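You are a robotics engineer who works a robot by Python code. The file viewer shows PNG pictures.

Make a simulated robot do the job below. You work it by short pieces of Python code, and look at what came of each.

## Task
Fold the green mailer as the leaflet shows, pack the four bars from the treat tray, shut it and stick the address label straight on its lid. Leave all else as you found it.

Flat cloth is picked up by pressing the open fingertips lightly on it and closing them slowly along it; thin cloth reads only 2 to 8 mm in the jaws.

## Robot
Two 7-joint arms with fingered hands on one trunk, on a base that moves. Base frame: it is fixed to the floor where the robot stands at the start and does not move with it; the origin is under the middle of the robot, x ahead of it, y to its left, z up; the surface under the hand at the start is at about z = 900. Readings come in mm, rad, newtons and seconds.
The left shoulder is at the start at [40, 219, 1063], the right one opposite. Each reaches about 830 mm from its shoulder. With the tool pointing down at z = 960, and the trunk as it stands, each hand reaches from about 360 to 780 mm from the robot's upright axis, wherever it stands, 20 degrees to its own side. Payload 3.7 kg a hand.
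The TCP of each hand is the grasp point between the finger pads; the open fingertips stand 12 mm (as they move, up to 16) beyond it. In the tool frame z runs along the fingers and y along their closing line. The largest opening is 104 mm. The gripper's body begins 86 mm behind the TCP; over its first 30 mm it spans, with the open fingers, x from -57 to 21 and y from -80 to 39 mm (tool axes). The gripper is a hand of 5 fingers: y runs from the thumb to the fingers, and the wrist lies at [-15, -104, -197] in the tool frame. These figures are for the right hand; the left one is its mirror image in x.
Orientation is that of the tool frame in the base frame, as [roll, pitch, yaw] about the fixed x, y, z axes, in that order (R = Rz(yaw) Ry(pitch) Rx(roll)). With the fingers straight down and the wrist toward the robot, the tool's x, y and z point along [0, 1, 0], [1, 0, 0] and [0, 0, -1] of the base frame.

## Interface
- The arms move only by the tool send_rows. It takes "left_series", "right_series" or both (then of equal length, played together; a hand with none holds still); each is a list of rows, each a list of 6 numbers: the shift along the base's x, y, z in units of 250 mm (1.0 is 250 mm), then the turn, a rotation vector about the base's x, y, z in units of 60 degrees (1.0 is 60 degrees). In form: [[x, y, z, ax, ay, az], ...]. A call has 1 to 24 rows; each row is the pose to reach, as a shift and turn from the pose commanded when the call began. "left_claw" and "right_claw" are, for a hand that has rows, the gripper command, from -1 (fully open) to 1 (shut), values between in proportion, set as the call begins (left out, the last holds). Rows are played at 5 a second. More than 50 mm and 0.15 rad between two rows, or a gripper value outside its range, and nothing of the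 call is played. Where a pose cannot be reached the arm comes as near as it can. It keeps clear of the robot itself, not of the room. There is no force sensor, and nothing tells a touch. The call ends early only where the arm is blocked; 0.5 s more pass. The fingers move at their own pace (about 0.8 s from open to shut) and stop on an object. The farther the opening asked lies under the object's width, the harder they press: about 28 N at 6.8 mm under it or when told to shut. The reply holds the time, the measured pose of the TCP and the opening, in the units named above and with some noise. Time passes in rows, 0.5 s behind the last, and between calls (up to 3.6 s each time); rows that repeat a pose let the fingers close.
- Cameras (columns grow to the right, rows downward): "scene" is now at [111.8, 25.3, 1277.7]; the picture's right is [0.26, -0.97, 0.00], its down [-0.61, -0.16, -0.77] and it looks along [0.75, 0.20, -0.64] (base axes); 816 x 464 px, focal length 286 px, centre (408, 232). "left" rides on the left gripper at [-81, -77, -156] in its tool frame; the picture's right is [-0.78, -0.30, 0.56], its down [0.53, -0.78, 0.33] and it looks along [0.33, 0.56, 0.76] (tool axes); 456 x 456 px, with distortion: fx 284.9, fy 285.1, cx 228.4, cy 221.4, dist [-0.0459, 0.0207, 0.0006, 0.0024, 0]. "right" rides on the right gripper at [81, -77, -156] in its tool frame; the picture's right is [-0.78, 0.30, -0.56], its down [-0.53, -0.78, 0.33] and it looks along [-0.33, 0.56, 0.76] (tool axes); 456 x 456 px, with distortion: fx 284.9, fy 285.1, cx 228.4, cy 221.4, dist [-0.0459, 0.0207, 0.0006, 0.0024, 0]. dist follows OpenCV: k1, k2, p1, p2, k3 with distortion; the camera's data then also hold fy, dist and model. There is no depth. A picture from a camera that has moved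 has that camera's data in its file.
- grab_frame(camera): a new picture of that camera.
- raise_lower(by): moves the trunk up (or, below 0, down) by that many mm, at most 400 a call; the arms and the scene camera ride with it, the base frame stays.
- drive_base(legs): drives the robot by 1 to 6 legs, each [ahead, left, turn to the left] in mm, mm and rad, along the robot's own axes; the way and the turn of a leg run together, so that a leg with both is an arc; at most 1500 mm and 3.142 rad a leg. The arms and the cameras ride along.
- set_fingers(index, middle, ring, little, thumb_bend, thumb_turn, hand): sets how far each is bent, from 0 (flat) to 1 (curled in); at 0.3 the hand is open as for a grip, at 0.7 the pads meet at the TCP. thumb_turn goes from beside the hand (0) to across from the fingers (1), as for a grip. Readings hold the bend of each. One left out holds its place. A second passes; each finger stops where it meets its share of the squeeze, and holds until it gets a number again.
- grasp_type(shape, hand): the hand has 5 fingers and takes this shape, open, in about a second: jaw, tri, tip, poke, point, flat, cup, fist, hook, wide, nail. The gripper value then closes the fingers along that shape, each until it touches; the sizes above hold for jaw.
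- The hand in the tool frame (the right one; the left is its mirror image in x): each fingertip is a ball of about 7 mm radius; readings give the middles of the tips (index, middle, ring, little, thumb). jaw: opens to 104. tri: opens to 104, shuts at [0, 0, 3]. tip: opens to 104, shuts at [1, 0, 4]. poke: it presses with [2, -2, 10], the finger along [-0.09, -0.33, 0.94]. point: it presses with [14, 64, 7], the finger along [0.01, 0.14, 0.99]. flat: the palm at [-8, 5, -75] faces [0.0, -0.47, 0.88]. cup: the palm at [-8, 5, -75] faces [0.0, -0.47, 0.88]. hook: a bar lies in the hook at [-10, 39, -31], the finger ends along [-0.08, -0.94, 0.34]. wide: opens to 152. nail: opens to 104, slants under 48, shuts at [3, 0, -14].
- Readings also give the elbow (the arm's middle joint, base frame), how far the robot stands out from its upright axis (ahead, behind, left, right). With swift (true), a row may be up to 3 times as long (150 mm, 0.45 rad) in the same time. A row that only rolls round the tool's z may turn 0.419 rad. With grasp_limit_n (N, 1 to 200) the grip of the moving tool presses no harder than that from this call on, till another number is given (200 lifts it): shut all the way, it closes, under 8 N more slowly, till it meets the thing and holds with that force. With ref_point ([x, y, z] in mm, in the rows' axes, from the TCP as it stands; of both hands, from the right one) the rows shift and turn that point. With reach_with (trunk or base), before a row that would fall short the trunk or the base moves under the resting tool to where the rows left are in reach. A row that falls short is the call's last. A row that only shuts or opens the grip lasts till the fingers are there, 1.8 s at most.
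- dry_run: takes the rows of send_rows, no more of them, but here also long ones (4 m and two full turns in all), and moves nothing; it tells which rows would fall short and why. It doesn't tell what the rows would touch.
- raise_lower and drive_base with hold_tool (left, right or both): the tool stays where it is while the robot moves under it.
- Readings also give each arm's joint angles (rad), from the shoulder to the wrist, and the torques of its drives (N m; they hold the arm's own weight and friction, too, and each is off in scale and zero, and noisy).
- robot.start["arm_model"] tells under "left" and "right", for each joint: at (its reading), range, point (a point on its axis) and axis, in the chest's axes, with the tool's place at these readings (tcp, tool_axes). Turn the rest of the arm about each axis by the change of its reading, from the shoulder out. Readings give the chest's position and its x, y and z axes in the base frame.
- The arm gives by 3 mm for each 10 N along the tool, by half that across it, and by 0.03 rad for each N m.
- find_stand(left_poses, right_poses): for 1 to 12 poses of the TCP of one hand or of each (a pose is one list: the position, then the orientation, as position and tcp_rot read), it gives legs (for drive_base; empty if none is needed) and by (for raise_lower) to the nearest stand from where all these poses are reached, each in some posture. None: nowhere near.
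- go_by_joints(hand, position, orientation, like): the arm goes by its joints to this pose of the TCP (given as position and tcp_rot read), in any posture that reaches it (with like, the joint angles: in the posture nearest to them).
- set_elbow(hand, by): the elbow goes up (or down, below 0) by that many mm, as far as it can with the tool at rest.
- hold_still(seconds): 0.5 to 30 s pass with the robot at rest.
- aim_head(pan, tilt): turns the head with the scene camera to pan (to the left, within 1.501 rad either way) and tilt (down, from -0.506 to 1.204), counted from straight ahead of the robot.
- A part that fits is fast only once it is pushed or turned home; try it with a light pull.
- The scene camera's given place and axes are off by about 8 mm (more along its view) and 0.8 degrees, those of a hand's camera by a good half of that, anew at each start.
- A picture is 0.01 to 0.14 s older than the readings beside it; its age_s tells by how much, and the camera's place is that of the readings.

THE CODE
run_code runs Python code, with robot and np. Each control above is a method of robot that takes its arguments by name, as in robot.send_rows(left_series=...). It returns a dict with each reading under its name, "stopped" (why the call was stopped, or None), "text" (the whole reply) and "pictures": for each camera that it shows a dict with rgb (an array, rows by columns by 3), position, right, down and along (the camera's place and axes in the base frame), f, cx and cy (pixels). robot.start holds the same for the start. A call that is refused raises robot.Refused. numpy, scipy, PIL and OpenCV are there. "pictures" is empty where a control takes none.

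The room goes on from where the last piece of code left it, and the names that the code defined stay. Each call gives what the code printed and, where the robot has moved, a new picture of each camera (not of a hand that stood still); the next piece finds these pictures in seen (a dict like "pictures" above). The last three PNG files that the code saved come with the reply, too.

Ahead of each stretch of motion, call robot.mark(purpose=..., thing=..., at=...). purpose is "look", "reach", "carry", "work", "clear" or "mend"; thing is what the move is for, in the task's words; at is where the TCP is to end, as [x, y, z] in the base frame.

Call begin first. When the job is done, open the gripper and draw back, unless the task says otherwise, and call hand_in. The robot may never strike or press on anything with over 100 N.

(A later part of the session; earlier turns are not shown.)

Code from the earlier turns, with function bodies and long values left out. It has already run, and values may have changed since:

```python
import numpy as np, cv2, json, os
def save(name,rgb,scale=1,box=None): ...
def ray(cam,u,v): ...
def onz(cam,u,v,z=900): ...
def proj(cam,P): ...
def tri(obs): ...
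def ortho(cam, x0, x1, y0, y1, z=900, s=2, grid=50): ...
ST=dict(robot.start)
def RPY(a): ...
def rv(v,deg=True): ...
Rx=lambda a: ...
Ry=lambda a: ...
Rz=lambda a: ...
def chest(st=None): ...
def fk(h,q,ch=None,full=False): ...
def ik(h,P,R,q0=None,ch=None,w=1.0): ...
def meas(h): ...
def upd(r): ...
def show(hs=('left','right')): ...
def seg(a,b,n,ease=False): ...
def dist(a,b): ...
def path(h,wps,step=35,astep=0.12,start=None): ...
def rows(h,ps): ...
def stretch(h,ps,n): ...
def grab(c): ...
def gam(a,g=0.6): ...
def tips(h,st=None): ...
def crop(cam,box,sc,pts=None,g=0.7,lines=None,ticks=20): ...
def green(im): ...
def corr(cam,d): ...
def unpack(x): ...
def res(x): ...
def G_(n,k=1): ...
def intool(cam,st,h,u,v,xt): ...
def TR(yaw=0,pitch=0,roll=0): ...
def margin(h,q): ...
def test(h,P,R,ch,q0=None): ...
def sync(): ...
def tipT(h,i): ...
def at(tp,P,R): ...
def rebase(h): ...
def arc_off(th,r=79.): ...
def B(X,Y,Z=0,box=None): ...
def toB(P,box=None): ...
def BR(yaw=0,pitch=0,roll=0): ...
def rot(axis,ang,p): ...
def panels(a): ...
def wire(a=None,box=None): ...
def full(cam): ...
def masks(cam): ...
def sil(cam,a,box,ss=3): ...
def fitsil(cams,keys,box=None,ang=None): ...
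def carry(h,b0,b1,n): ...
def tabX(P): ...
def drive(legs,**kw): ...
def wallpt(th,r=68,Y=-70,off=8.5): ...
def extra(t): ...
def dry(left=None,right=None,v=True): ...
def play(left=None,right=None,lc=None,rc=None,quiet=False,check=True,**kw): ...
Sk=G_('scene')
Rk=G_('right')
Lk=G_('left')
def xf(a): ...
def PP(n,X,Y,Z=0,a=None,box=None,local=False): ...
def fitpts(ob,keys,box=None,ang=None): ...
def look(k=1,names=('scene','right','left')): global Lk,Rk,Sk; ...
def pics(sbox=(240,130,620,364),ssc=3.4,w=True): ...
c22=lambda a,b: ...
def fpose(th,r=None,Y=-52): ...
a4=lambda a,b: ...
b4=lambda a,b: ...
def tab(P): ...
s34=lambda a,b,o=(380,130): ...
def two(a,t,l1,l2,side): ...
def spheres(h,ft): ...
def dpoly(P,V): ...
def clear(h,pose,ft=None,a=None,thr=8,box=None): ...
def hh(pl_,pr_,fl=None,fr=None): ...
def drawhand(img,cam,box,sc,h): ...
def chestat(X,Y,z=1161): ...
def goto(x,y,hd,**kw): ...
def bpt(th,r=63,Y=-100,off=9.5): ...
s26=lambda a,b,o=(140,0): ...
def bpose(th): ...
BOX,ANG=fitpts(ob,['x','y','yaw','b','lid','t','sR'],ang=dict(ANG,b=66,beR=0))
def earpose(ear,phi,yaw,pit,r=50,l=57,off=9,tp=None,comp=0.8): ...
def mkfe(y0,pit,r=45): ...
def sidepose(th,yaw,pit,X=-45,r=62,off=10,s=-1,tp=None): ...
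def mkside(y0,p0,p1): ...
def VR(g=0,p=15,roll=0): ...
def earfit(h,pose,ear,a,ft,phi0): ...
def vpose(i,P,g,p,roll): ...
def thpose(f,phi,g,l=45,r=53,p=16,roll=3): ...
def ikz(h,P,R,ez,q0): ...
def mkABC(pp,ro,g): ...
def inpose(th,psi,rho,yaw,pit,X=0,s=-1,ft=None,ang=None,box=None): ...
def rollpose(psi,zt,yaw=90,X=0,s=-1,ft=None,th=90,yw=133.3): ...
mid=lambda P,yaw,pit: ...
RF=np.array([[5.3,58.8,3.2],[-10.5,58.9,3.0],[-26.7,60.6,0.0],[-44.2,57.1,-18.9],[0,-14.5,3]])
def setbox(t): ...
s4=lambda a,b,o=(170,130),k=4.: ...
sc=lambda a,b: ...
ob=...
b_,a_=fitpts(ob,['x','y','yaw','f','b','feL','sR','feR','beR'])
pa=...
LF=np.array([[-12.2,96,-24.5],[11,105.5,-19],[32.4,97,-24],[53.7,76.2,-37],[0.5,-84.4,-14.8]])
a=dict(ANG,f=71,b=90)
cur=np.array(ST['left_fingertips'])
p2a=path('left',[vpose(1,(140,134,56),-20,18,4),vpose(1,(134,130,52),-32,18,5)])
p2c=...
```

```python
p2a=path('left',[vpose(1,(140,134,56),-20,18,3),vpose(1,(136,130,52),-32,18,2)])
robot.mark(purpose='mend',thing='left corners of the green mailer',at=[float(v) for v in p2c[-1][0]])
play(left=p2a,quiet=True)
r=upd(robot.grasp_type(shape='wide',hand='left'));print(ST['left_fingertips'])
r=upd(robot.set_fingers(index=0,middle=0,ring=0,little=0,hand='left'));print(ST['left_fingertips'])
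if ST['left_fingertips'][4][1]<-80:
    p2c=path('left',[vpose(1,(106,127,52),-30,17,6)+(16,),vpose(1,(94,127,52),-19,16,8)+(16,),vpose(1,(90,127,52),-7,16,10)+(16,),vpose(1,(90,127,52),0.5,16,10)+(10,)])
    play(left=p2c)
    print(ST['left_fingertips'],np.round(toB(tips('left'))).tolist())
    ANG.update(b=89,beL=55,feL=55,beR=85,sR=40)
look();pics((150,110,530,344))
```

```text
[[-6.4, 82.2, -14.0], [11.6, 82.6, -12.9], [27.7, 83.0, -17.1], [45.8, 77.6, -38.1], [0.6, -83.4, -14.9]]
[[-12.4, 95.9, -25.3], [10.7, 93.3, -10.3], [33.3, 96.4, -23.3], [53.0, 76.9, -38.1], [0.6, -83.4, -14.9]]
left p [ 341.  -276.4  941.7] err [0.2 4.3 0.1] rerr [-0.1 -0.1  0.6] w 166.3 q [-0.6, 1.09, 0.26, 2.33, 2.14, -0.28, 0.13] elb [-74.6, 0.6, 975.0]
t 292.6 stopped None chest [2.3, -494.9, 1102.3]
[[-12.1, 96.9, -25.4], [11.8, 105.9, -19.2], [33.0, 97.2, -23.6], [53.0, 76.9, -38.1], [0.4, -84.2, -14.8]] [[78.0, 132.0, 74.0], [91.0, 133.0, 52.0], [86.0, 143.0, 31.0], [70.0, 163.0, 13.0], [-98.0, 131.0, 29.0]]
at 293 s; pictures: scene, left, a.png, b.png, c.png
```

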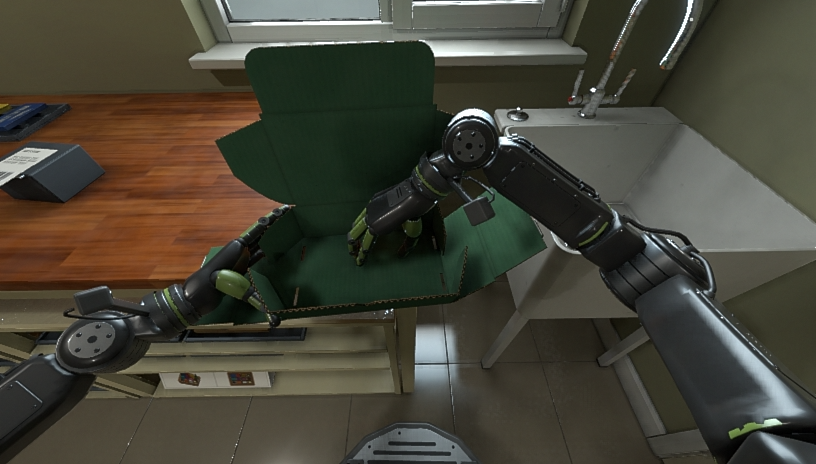

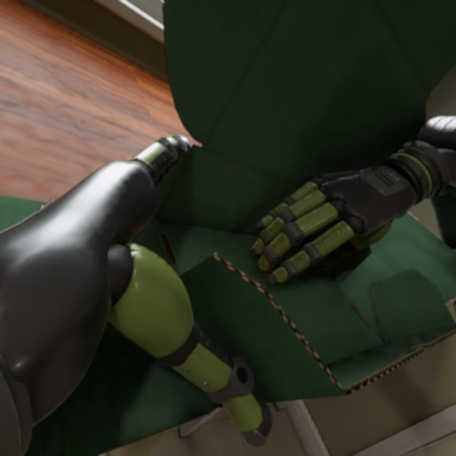

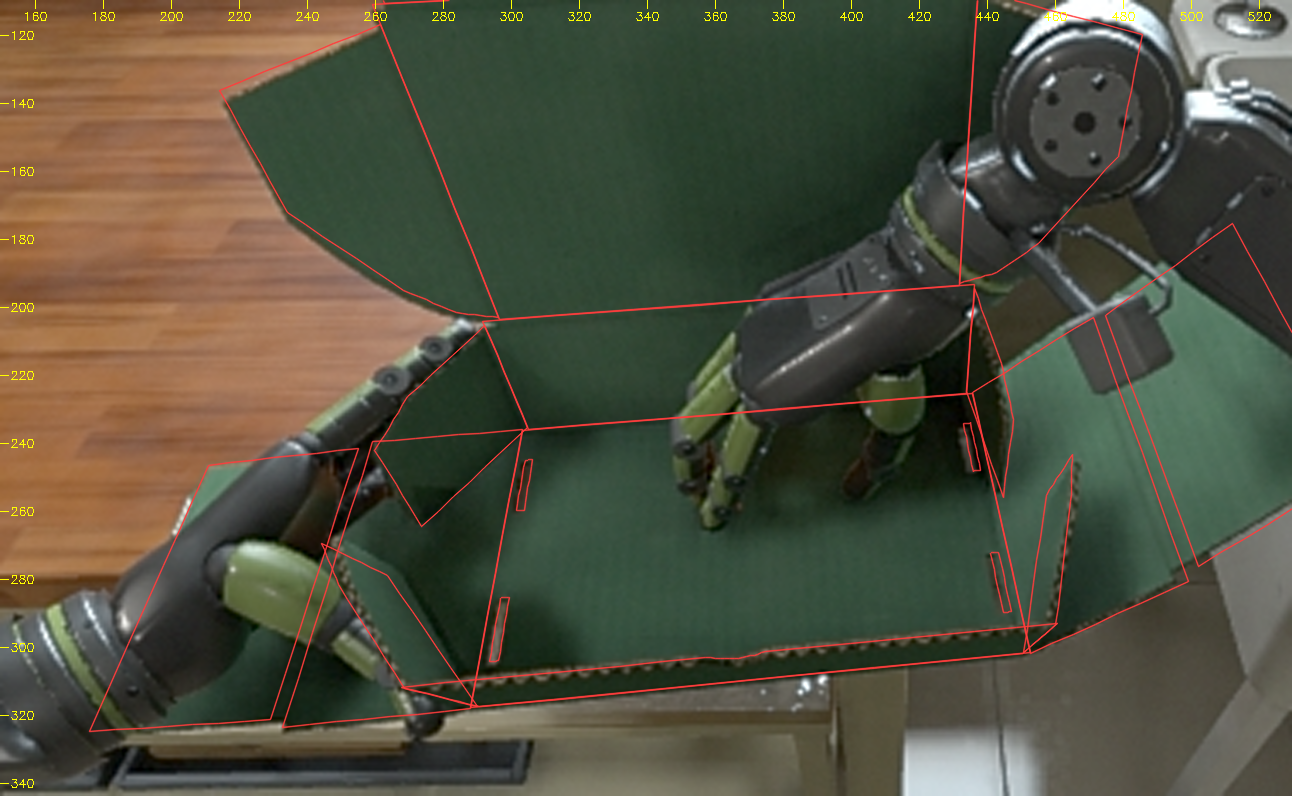

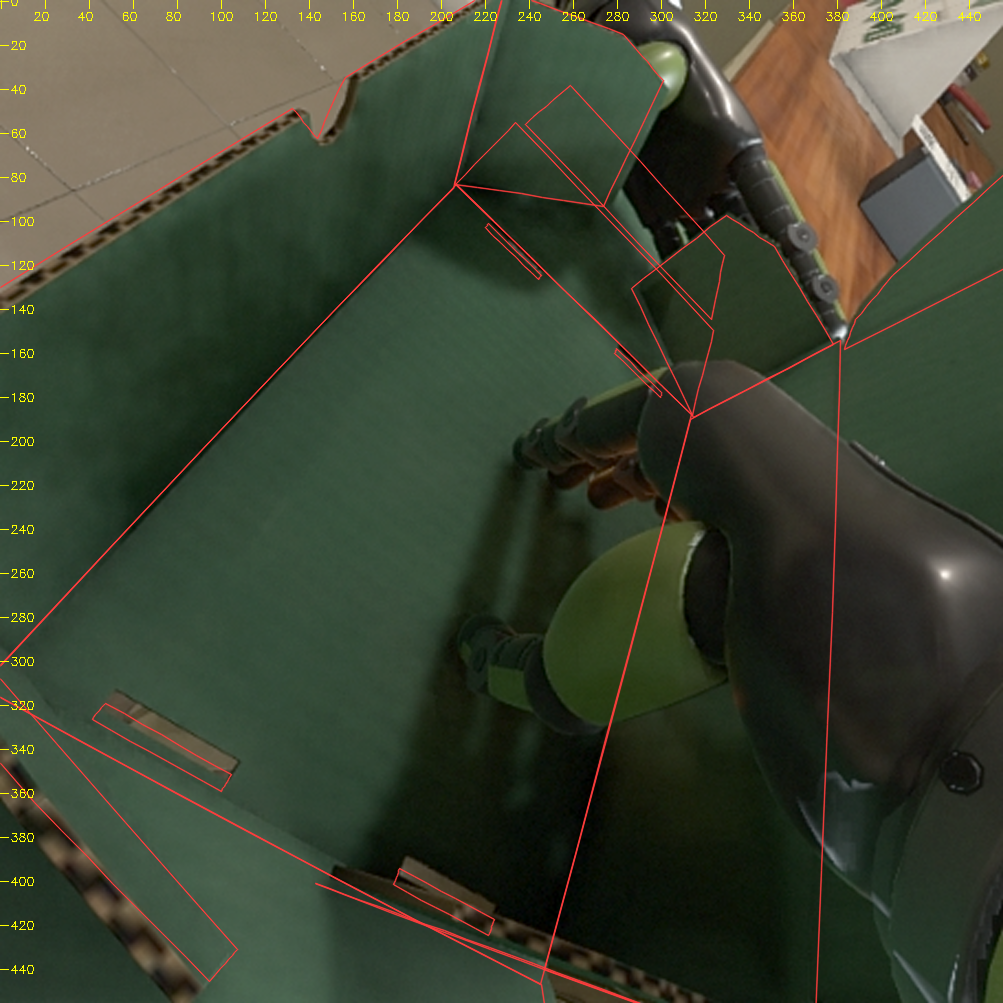

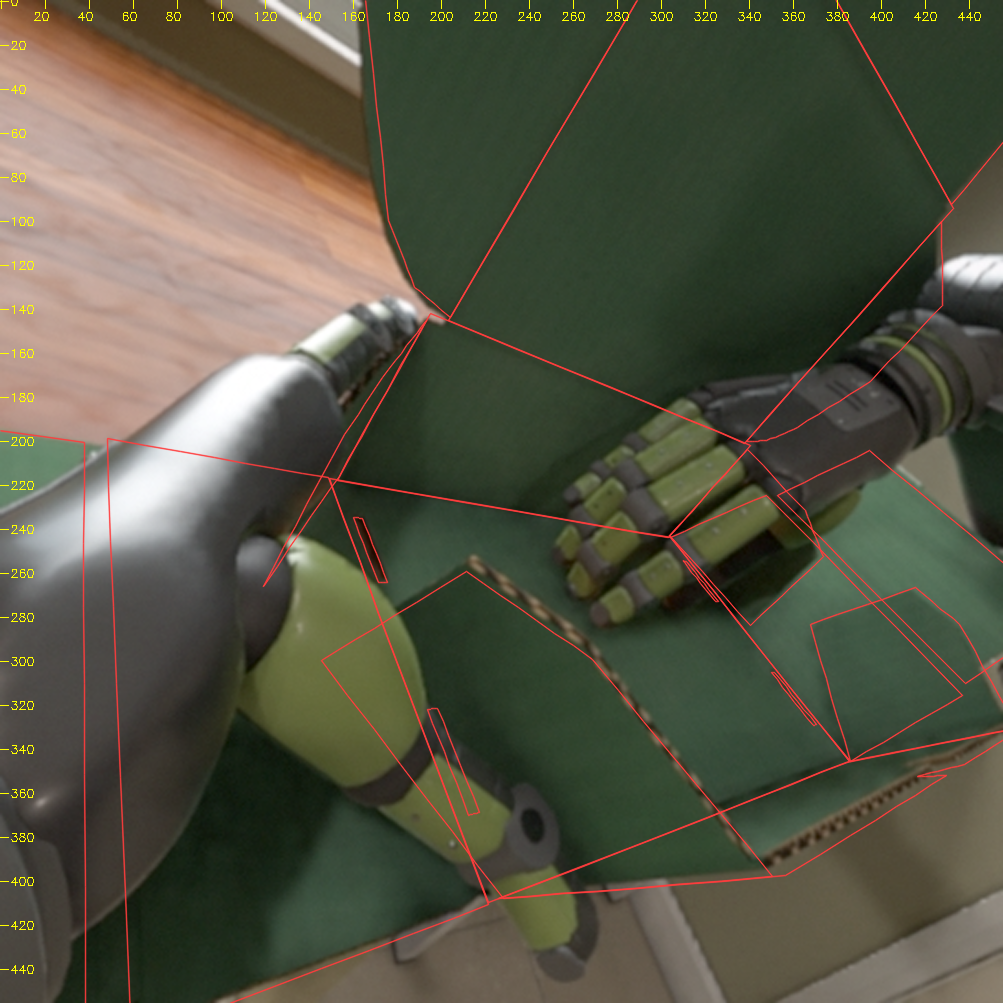

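```python
p2d=path('left',[vpose(1,(90,127,52),5,16,10)+(8,),vpose(1,(97,124,52),5,16,10)+(5,)])
robot.mark(purpose='work',thing='front and back walls of the green mailer',at=[float(v) for v in p2d[-1][0]])
play(left=p2d)
print(ST['left_fingertips'],np.round(toB(tips('left'))).tolist())
ANG.update(f=88,b=86,feR=85,feL=62,sR=36)
look();pics((150,110,530,344))
```

```text
left p [ 349.8 -280.4  941.5] err [-2.   9.3 -0.1] rerr [-0.1  0.2 -1.8] w 168.6 q [-0.58, 1.18, 0.18, 2.35, 2.1, -0.13, 0.2] elb [-56.3, 13.7, 995.6]
t 294.2 stopped None chest [1.2, -492.1, 1103.2]
[[-10.7, 97.5, -28.3], [11.8, 105.9, -19.2], [33.0, 97.2, -23.6], [53.0, 76.9, -38.1], [3.2, -84.7, -16.5]] [[86.0, 133.0, 73.0], [98.0, 131.0, 51.0], [93.0, 141.0, 31.0], [75.0, 160.0, 12.0], [-91.0, 124.0, 27.0]]
at 294 s; pictures: scene, left, a.png, b.png, c.png
```

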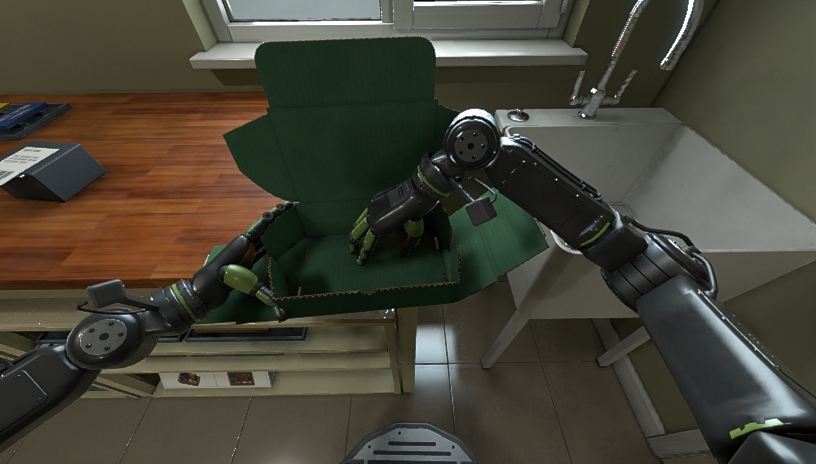

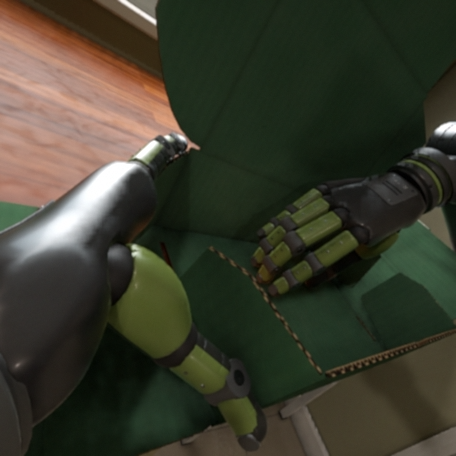

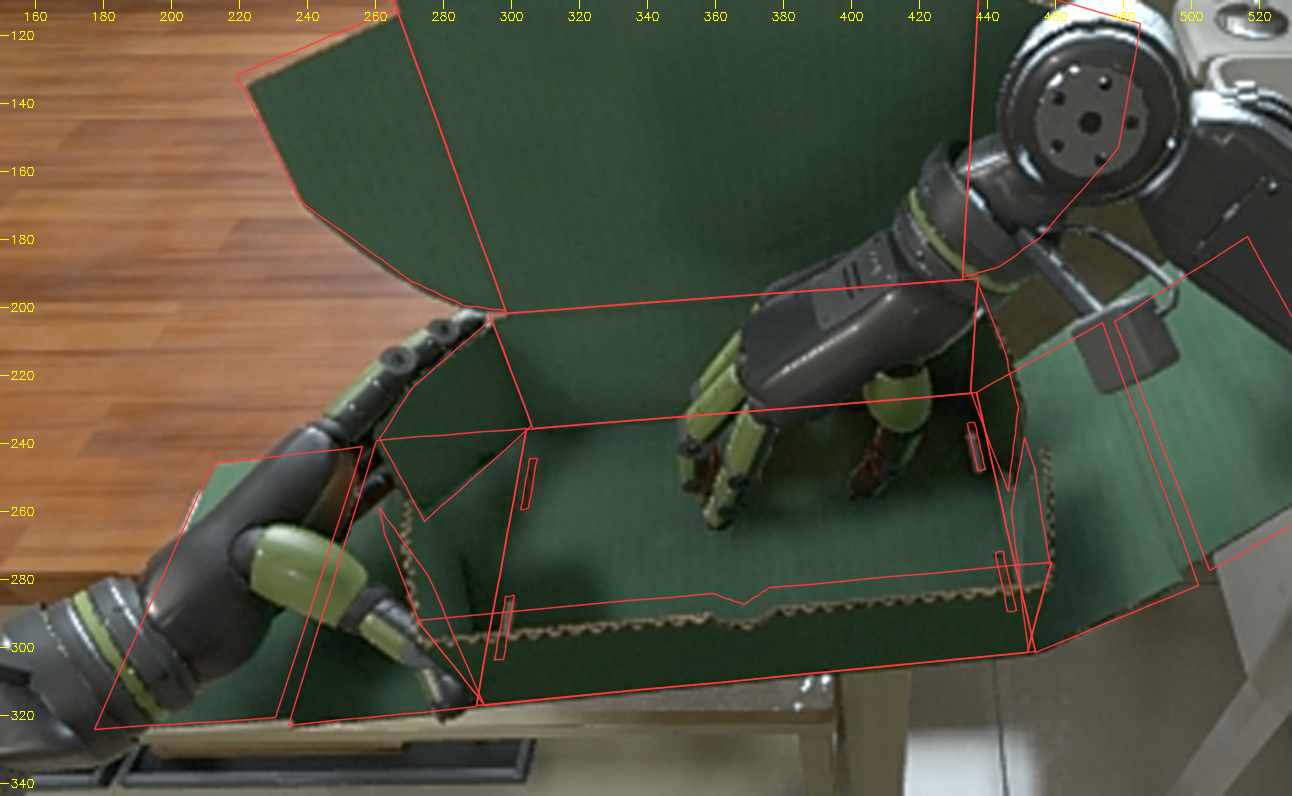

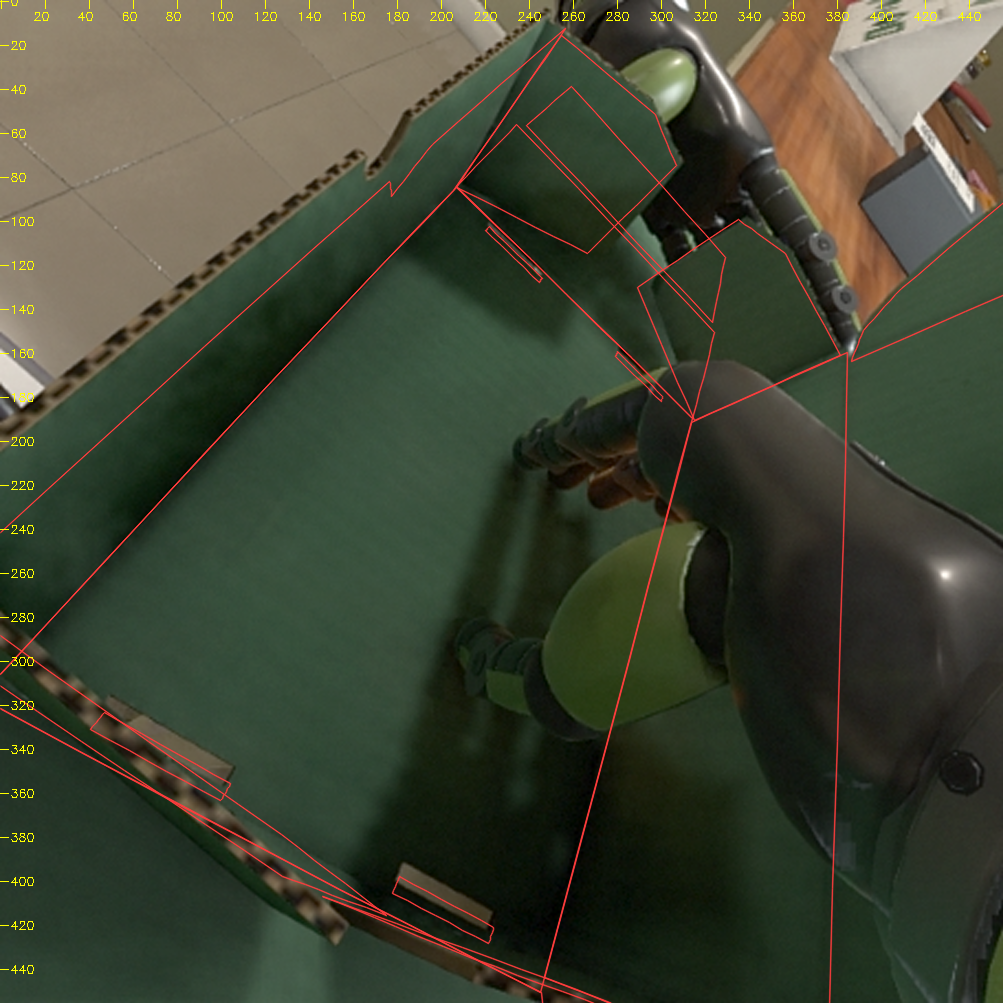

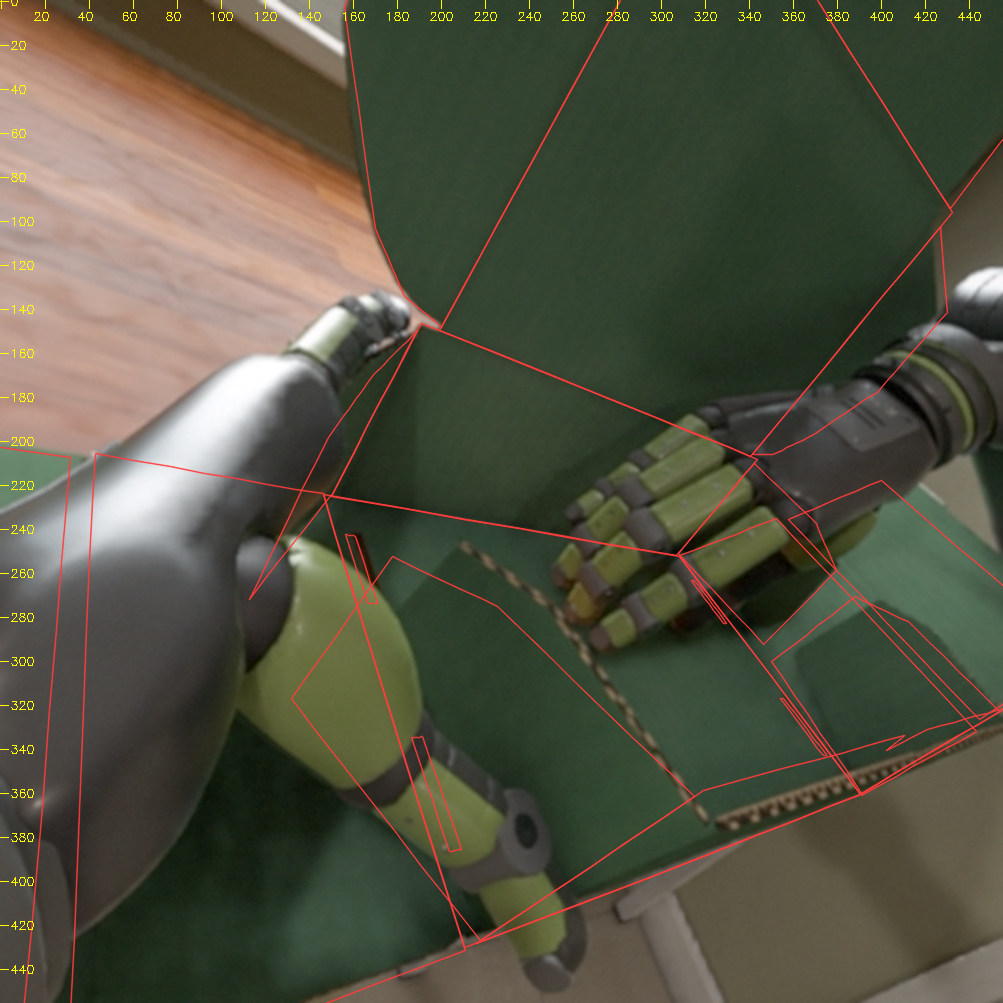

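```python
q=vpose(1,(97.5,128.5,52),3.5,16,10)
play(left=path('left',[q+(4,)]),quiet=True)
r=upd(robot.set_fingers(middle=0.17,hand='left'));r=upd(robot.hold_still(seconds=0.6));show()
print(ST['left_fingertips'],ST['left_bend'],np.round(toB(tips('left'))).tolist())
ANG.update(f=82,b=90,feR=80,feL=70,sR=36)
look();pics((150,110,530,344))
```

```text
left p [ 349.5 -278.4  944. ] err [-0.5  4.3  2.4] rerr [ 0.2 -0.3  0.1] w 165.8 q [-0.6, 1.15, 0.22, 2.34, 2.1, -0.16, 0.18] elb [-65.7, 11.1, 989.3]
right p [ 399.6 -419.6  915.4] err [-2.8  0.5 11. ] rerr [-0.1 -0.6 -0. ] w 57.8 q [1.13, 0.34, -0.98, 1.73, 1.55, -1.45, -0.54] elb [353.2, -771.1, 984.0]
t 297.5 stopped None chest [0.7, -495.1, 1103.3]
[[-10.4, 95.1, -24.8], [10.9, 89.2, -4.8], [33.0, 97.2, -23.6], [53.0, 76.9, -38.1], [2.0, -84.1, -15.9]] [0.0, 0.12, 0.0, 0.0, 0.0, 1.0] [[84.0, 132.0, 75.0], [83.0, 119.0, 48.0], [93.0, 144.0, 34.0], [75.0, 163.0, 16.0], [-90.0, 125.0, 30.0]]
at 297 s; pictures: scene, a.png, b.png, c.png
```

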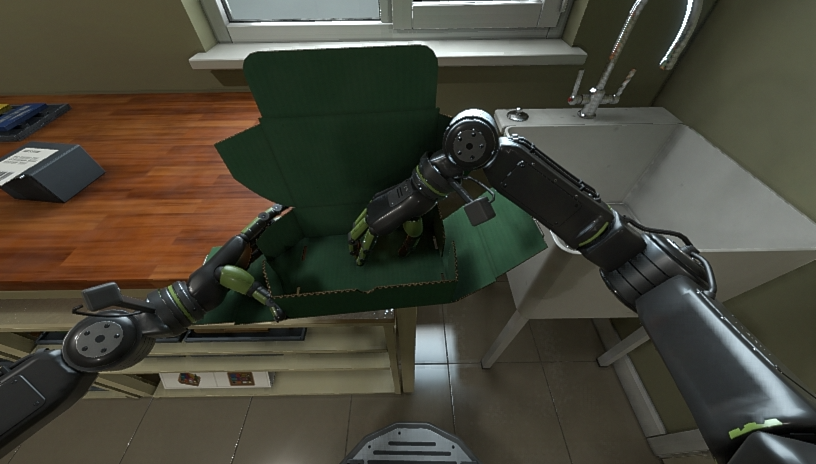

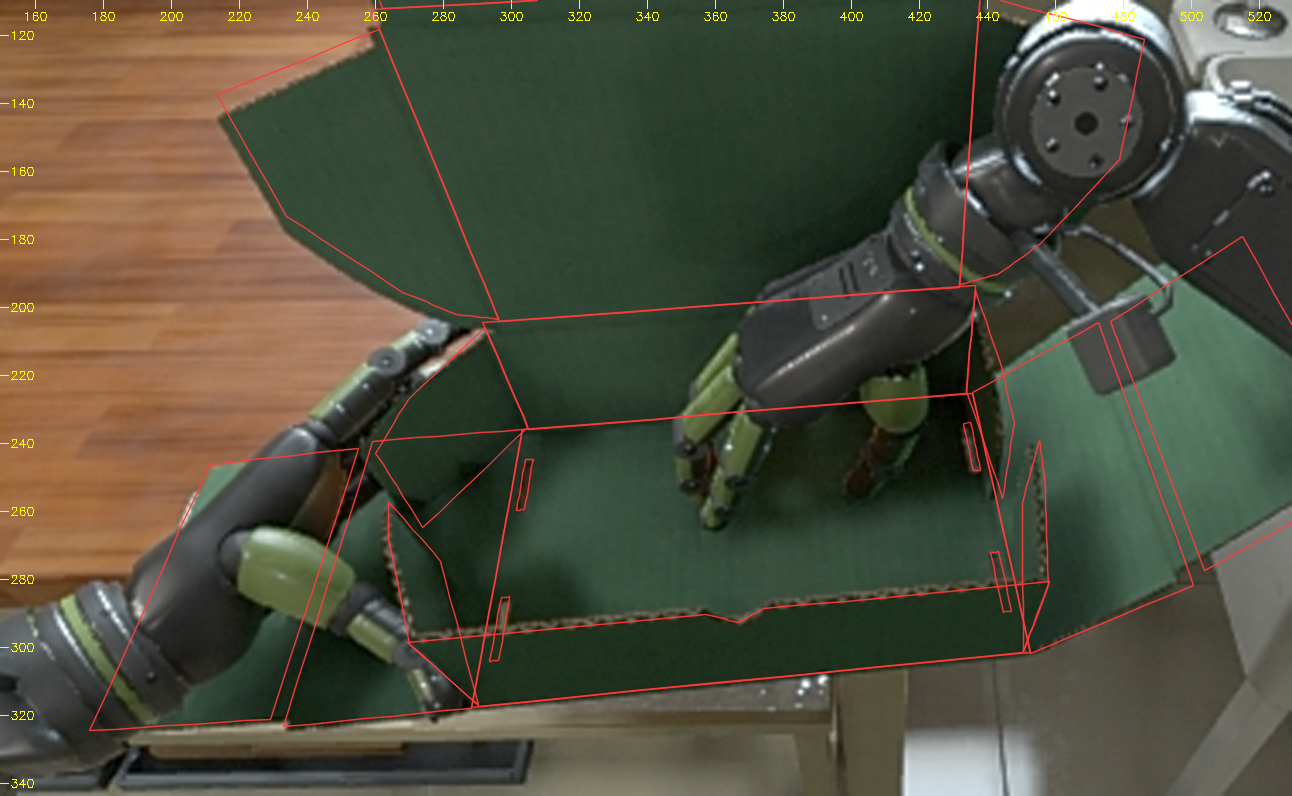

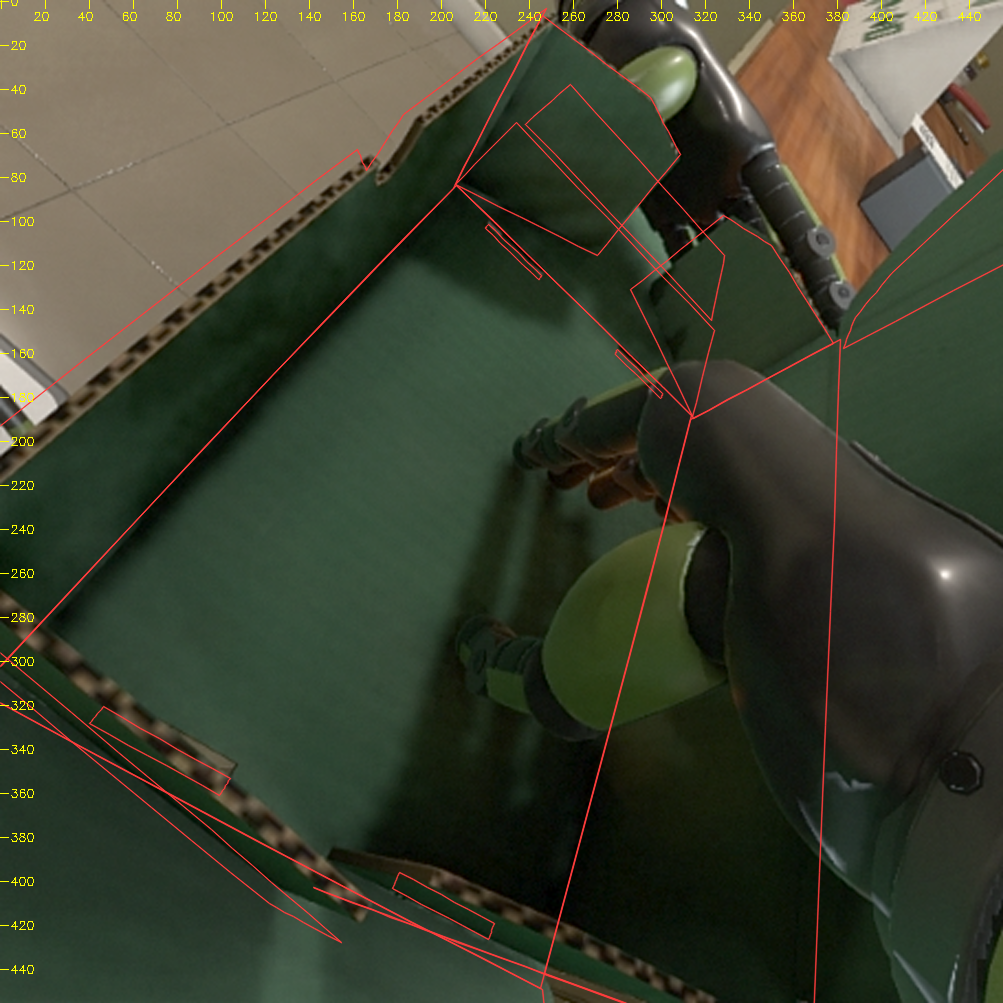

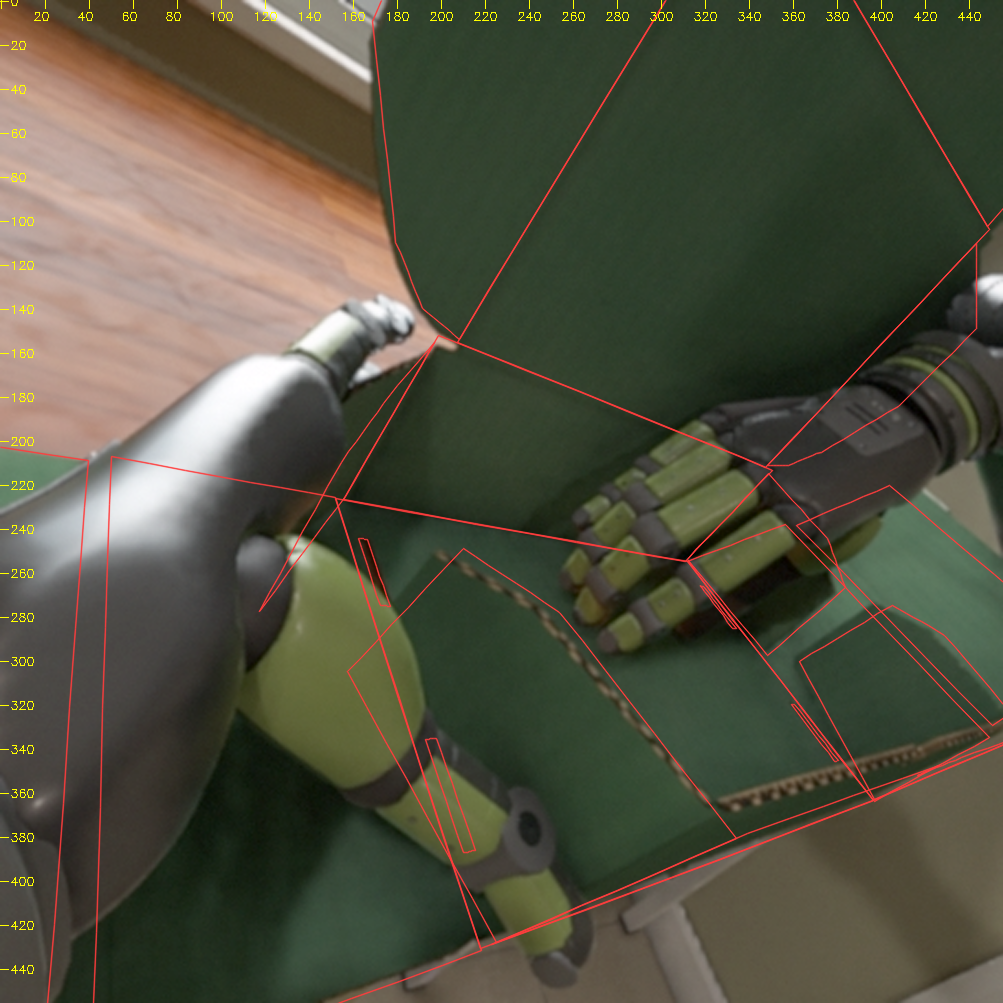

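```python
RF=np.array([[5.3,58.8,3.2],[-10.5,58.9,3.0],[-26.7,60.6,0.0],[-44.2,57.1,-18.9],[0,-14.5,3]])
ANG.update(f=84,b=91,sR=37,iR=8,feR=84,beR=88)
pr0=path('right',[mid((17,20,22),94,2)+(12,),mid((4,14,70),86,3),mid((0,5,125),82,6),mid((-5,-120,175),78,25),mid((-8,-258,175),74,48)])
robot.mark(purpose='reach',thing='right inner panel of the green mailer',at=[float(v) for v in pr0[-1][0]])
play(right=pr0);show(['left'])
print(ST['left_fingertips'],ST['right_fingertips'],np.round(toB(tips('left'))).tolist())
look();pics((190,110,570,344))
```

```text
right p [ 411.7 -680.5 1031.8] err [-4.7 -1.7 -3.4] rerr [-0.2 -0.2 -0.1] w 56.8 q [0.34, 0.9, 0.13, 1.87, 2.3, -1.34, -0.91] elb [173.7, -949.4, 927.3]
t 301.4 stopped None chest [2.1, -494.9, 1102.6]
left p [ 350.6 -280.8  941. ] err [ 0.6  1.9 -0.6] rerr [0.1 0.1 0.1] w 164.6 q [-0.59, 1.16, 0.2, 2.34, 2.09, -0.14, 0.19] elb [-64.9, 11.8, 992.5]
t 301.4 stopped None chest [2.1, -494.9, 1102.6]
[[-11.6, 95.0, -23.6], [12.2, 77.8, 1.6], [33.0, 97.2, -23.6], [53.0, 76.9, -38.1], [-0.5, -83.7, -15.1]] [[5.8, 57.1, 3.2], [-10.6, 58.5, 4.2], [-28.4, 59.1, 0.2], [-44.2, 57.1, -18.9], [-0.9, -14.9, 2.0]] [[84.0, 128.0, 72.0], [73.0, 111.0, 40.0], [93.0, 141.0, 30.0], [76.0, 160.0, 12.0], [-90.0, 121.0, 30.0]]
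at 302 s; pictures: scene, right, a.png, b.png, c.png
```

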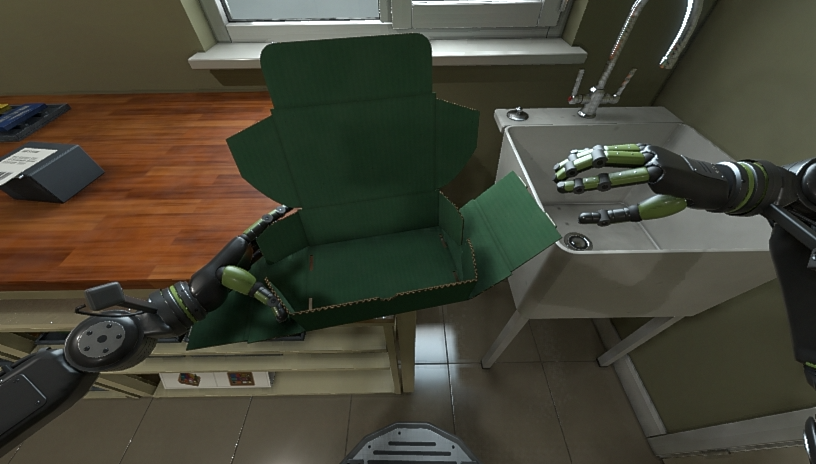

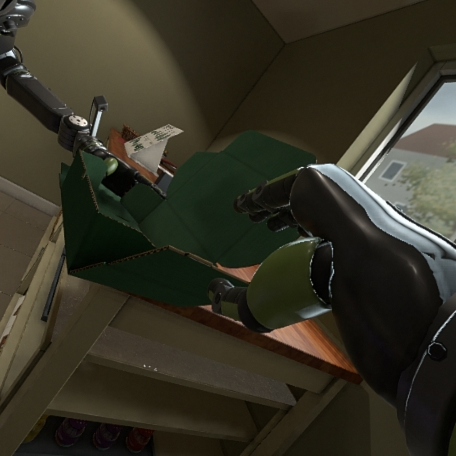

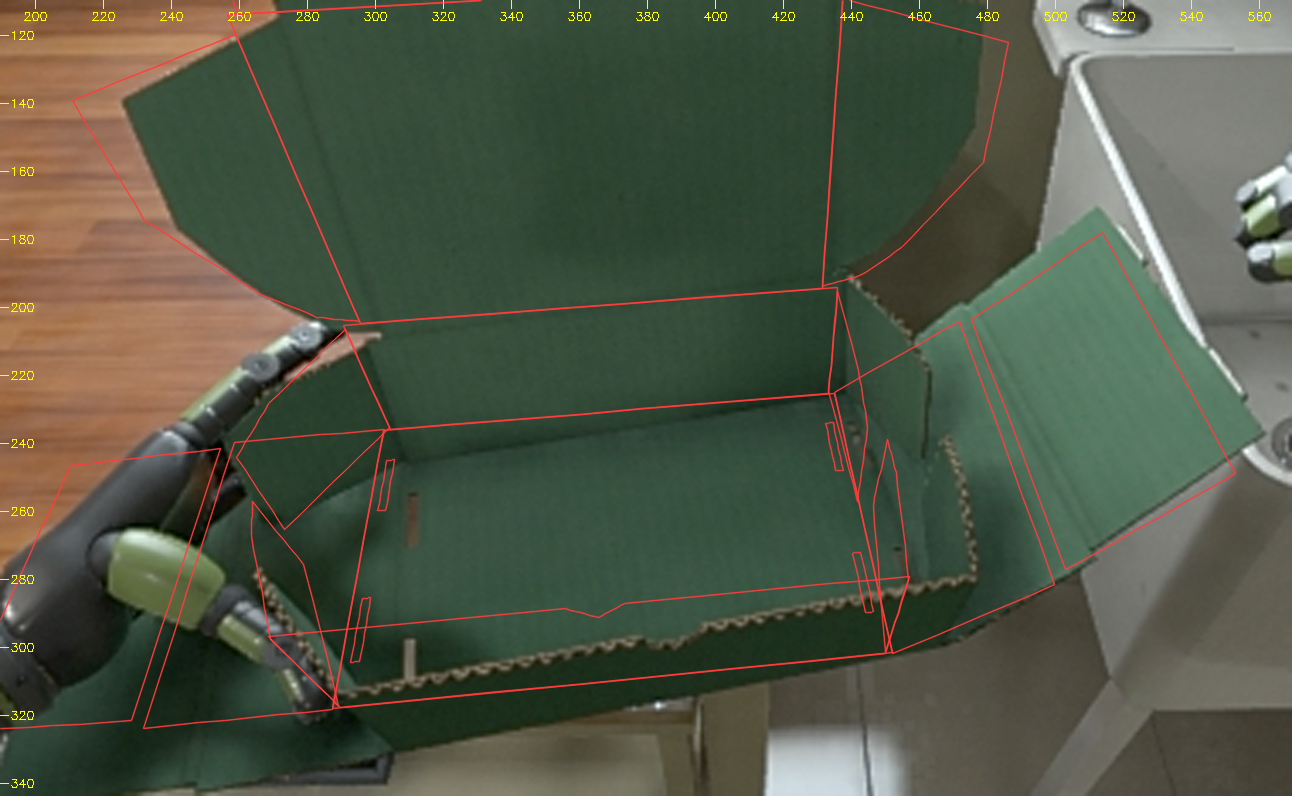

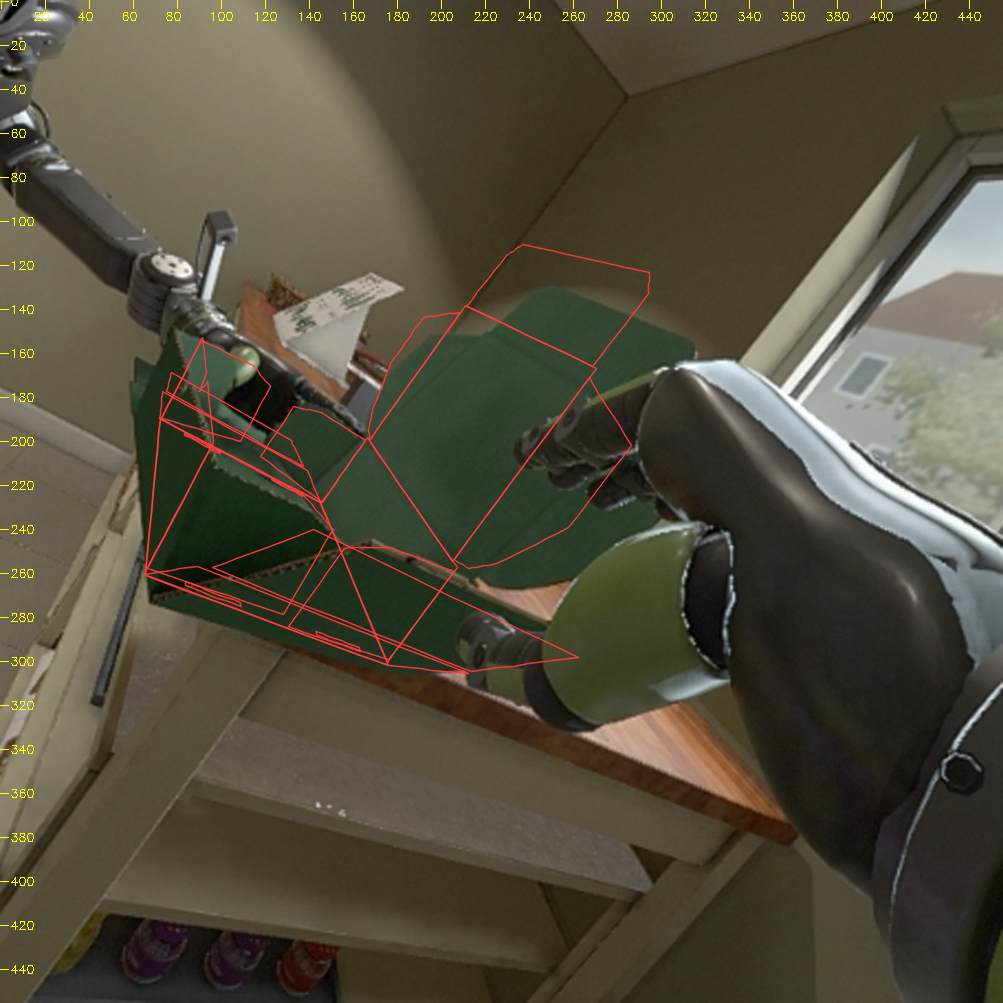

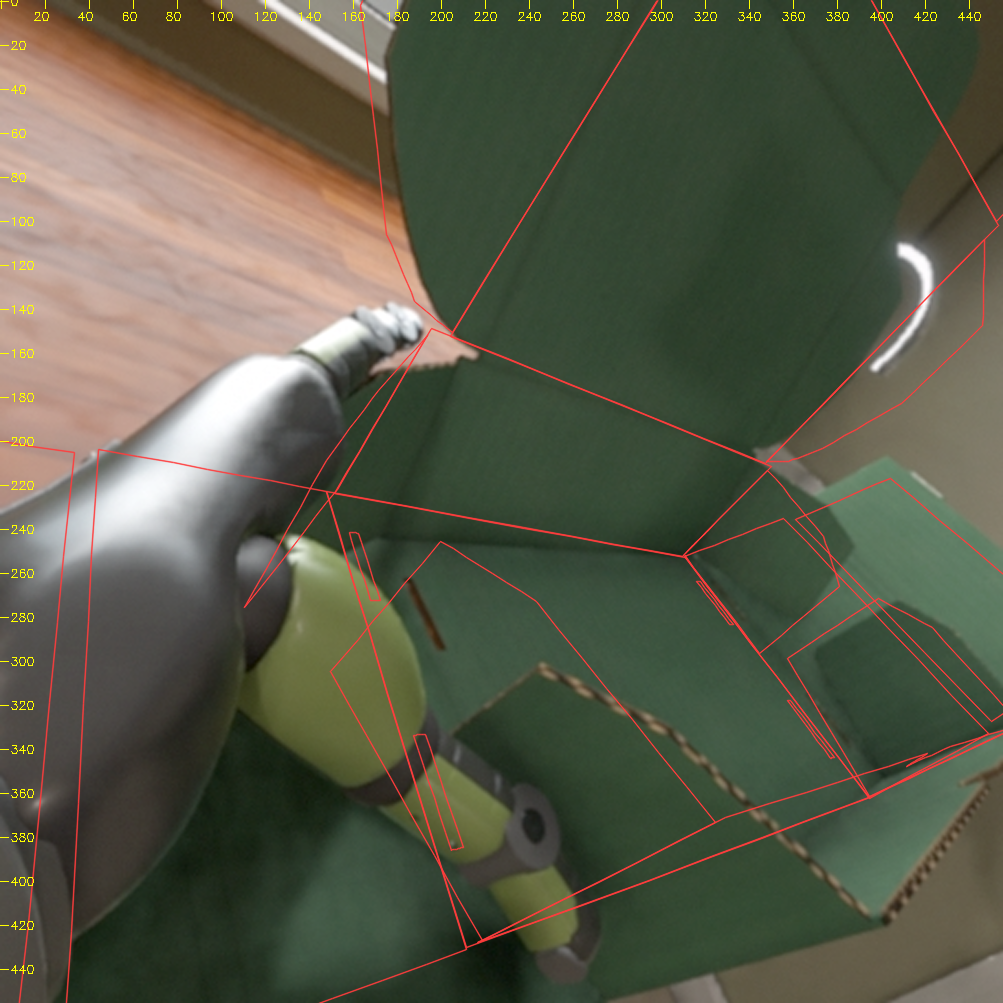

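```python
look();sc=lambda a,b:s34(a,b,(190,110))
ob=[(Sk,'floor',42,117.5,sc(413,519)),(Sk,'f',-159,120.5,sc(340,697)),(Sk,'f',-159,-120.5,sc(975,576)),(Sk,'f',-148,0,sc(673,645)),(Sk,'b',159.5,114,sc(381,337)),(Sk,'b',159.5,-116,sc(838,273)),(Sk,'sL',-80.5,203.5,sc(197,790)),(Sk,'feL',-141,196,sc(258,570)),(Sk,'iR',-73.5,-286.5,sc(1265,436)),(Sk,'iR',73.5,-286.5,sc(1097,207)),(Sk,'sR',-80.5,-203.5,sc(1097,560)),(Sk,'feR',-141,-196,sc(948,438)),(Sk,'beR',82,-196,sc(924,458)),(Sk,'beR',141,-196,sc(930,372)),(Sk,'floor',-80,124,sc(392,752)),(Sk,'lfL',285,181.5,sc(122,102)),(Sk,'iL',-73.5,286.5,(187.5,349)),
(Lk,'floor',42,117.5,c22(425,613)),(Lk,'b',159.5,114,c22(477,357)),(Lk,'f',-159,120.5,c22(880,918)),(Lk,'feL',-141,196,c22(540,665)),(Rk,'floor',-80,-124,c22(152,600)),(Rk,'f',-159,-120.5,c22(213,458)),(Rk,'iR',-73.5,-286.5,c22(372,541))]
b_,a_=fitpts(ob,['x','y','yaw','f','b','feL','sR','iR','feR','beR','lid']);print(toB(b_['c']),b_['yaw'],{k:round(float(v),1) for k,v in a_.items()})
BOX.update(b_);ANG.update(a_);ANG['beL']=35;pics((170,130,550,364))
print(np.round(toB(tips('left'))).tolist())
print([np.round(tab(B(x,y))) for x,y in((0,0),(-80,124),(-80,-124),(80,-124),(80,124),(80,286))])
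def com(a=None):
    tot=0;m=np.zeros(3)
    for n,V in panels(a or ANG).items():
        if n.startswith('slot'):continue
        for i in range(1,len(V)-2):
            A=np.linalg.norm(np.cross(V[i]-V[0],V[i+1]-V[0]))/2;tot+=A;m+=A*(V[0]+V[i]+V[i+1])/3
    return m/tot,tot
c,A=com();print(c,A,tab(B(*c)))
```

```text
res [[0.2, -1.0], [-0.4, -2.4], [2.2, -1.5], [0.5, -2.0], [-0.1, -1.5], [1.8, -1.8], [-0.8, -0.4], [-0.2, -1.2], [0.6, -2.4], [0.9, -2.2], [4.0, 0.5], [-0.0, -2.0], [-0.2, 2.7], [0.6, -0.0], [-0.1, -0.7], [-4.6, -0.8], [-2.7, -0.3], [-2.0, 0.6], [-0.1, -0.2], [4.9, 1.5], [-1.1, -0.4], [-2.7, 2.9], [0.4, 2.5], [-0.7, -0.1]]
[-10.3 -20.4   0. ] 18.21242834275752 {'f': 82.2, 'feL': 58.7, 'feR': 79.4, 'b': 79.4, 'lid': 4.9, 't': -2.0, 'beR': 76.7, 'sR': 37.4, 'beL': 55.0, 'iR': 18.7}
[[108.0, 139.0, 72.0], [95.0, 122.0, 40.0], [119.0, 151.0, 30.0], [103.0, 172.0, 12.0], [-65.0, 148.0, 30.0]]
[array([11., 71.]), array([-91., 178.]), array([-44., -66.]), array([113., -35.]), array([ 66., 208.]), array([ 35., 367.])]
[32.6  3.1 73. ] 213517.25 [42.2 80.4]
at 302 s; pictures: a.png, b.png, c.png
```

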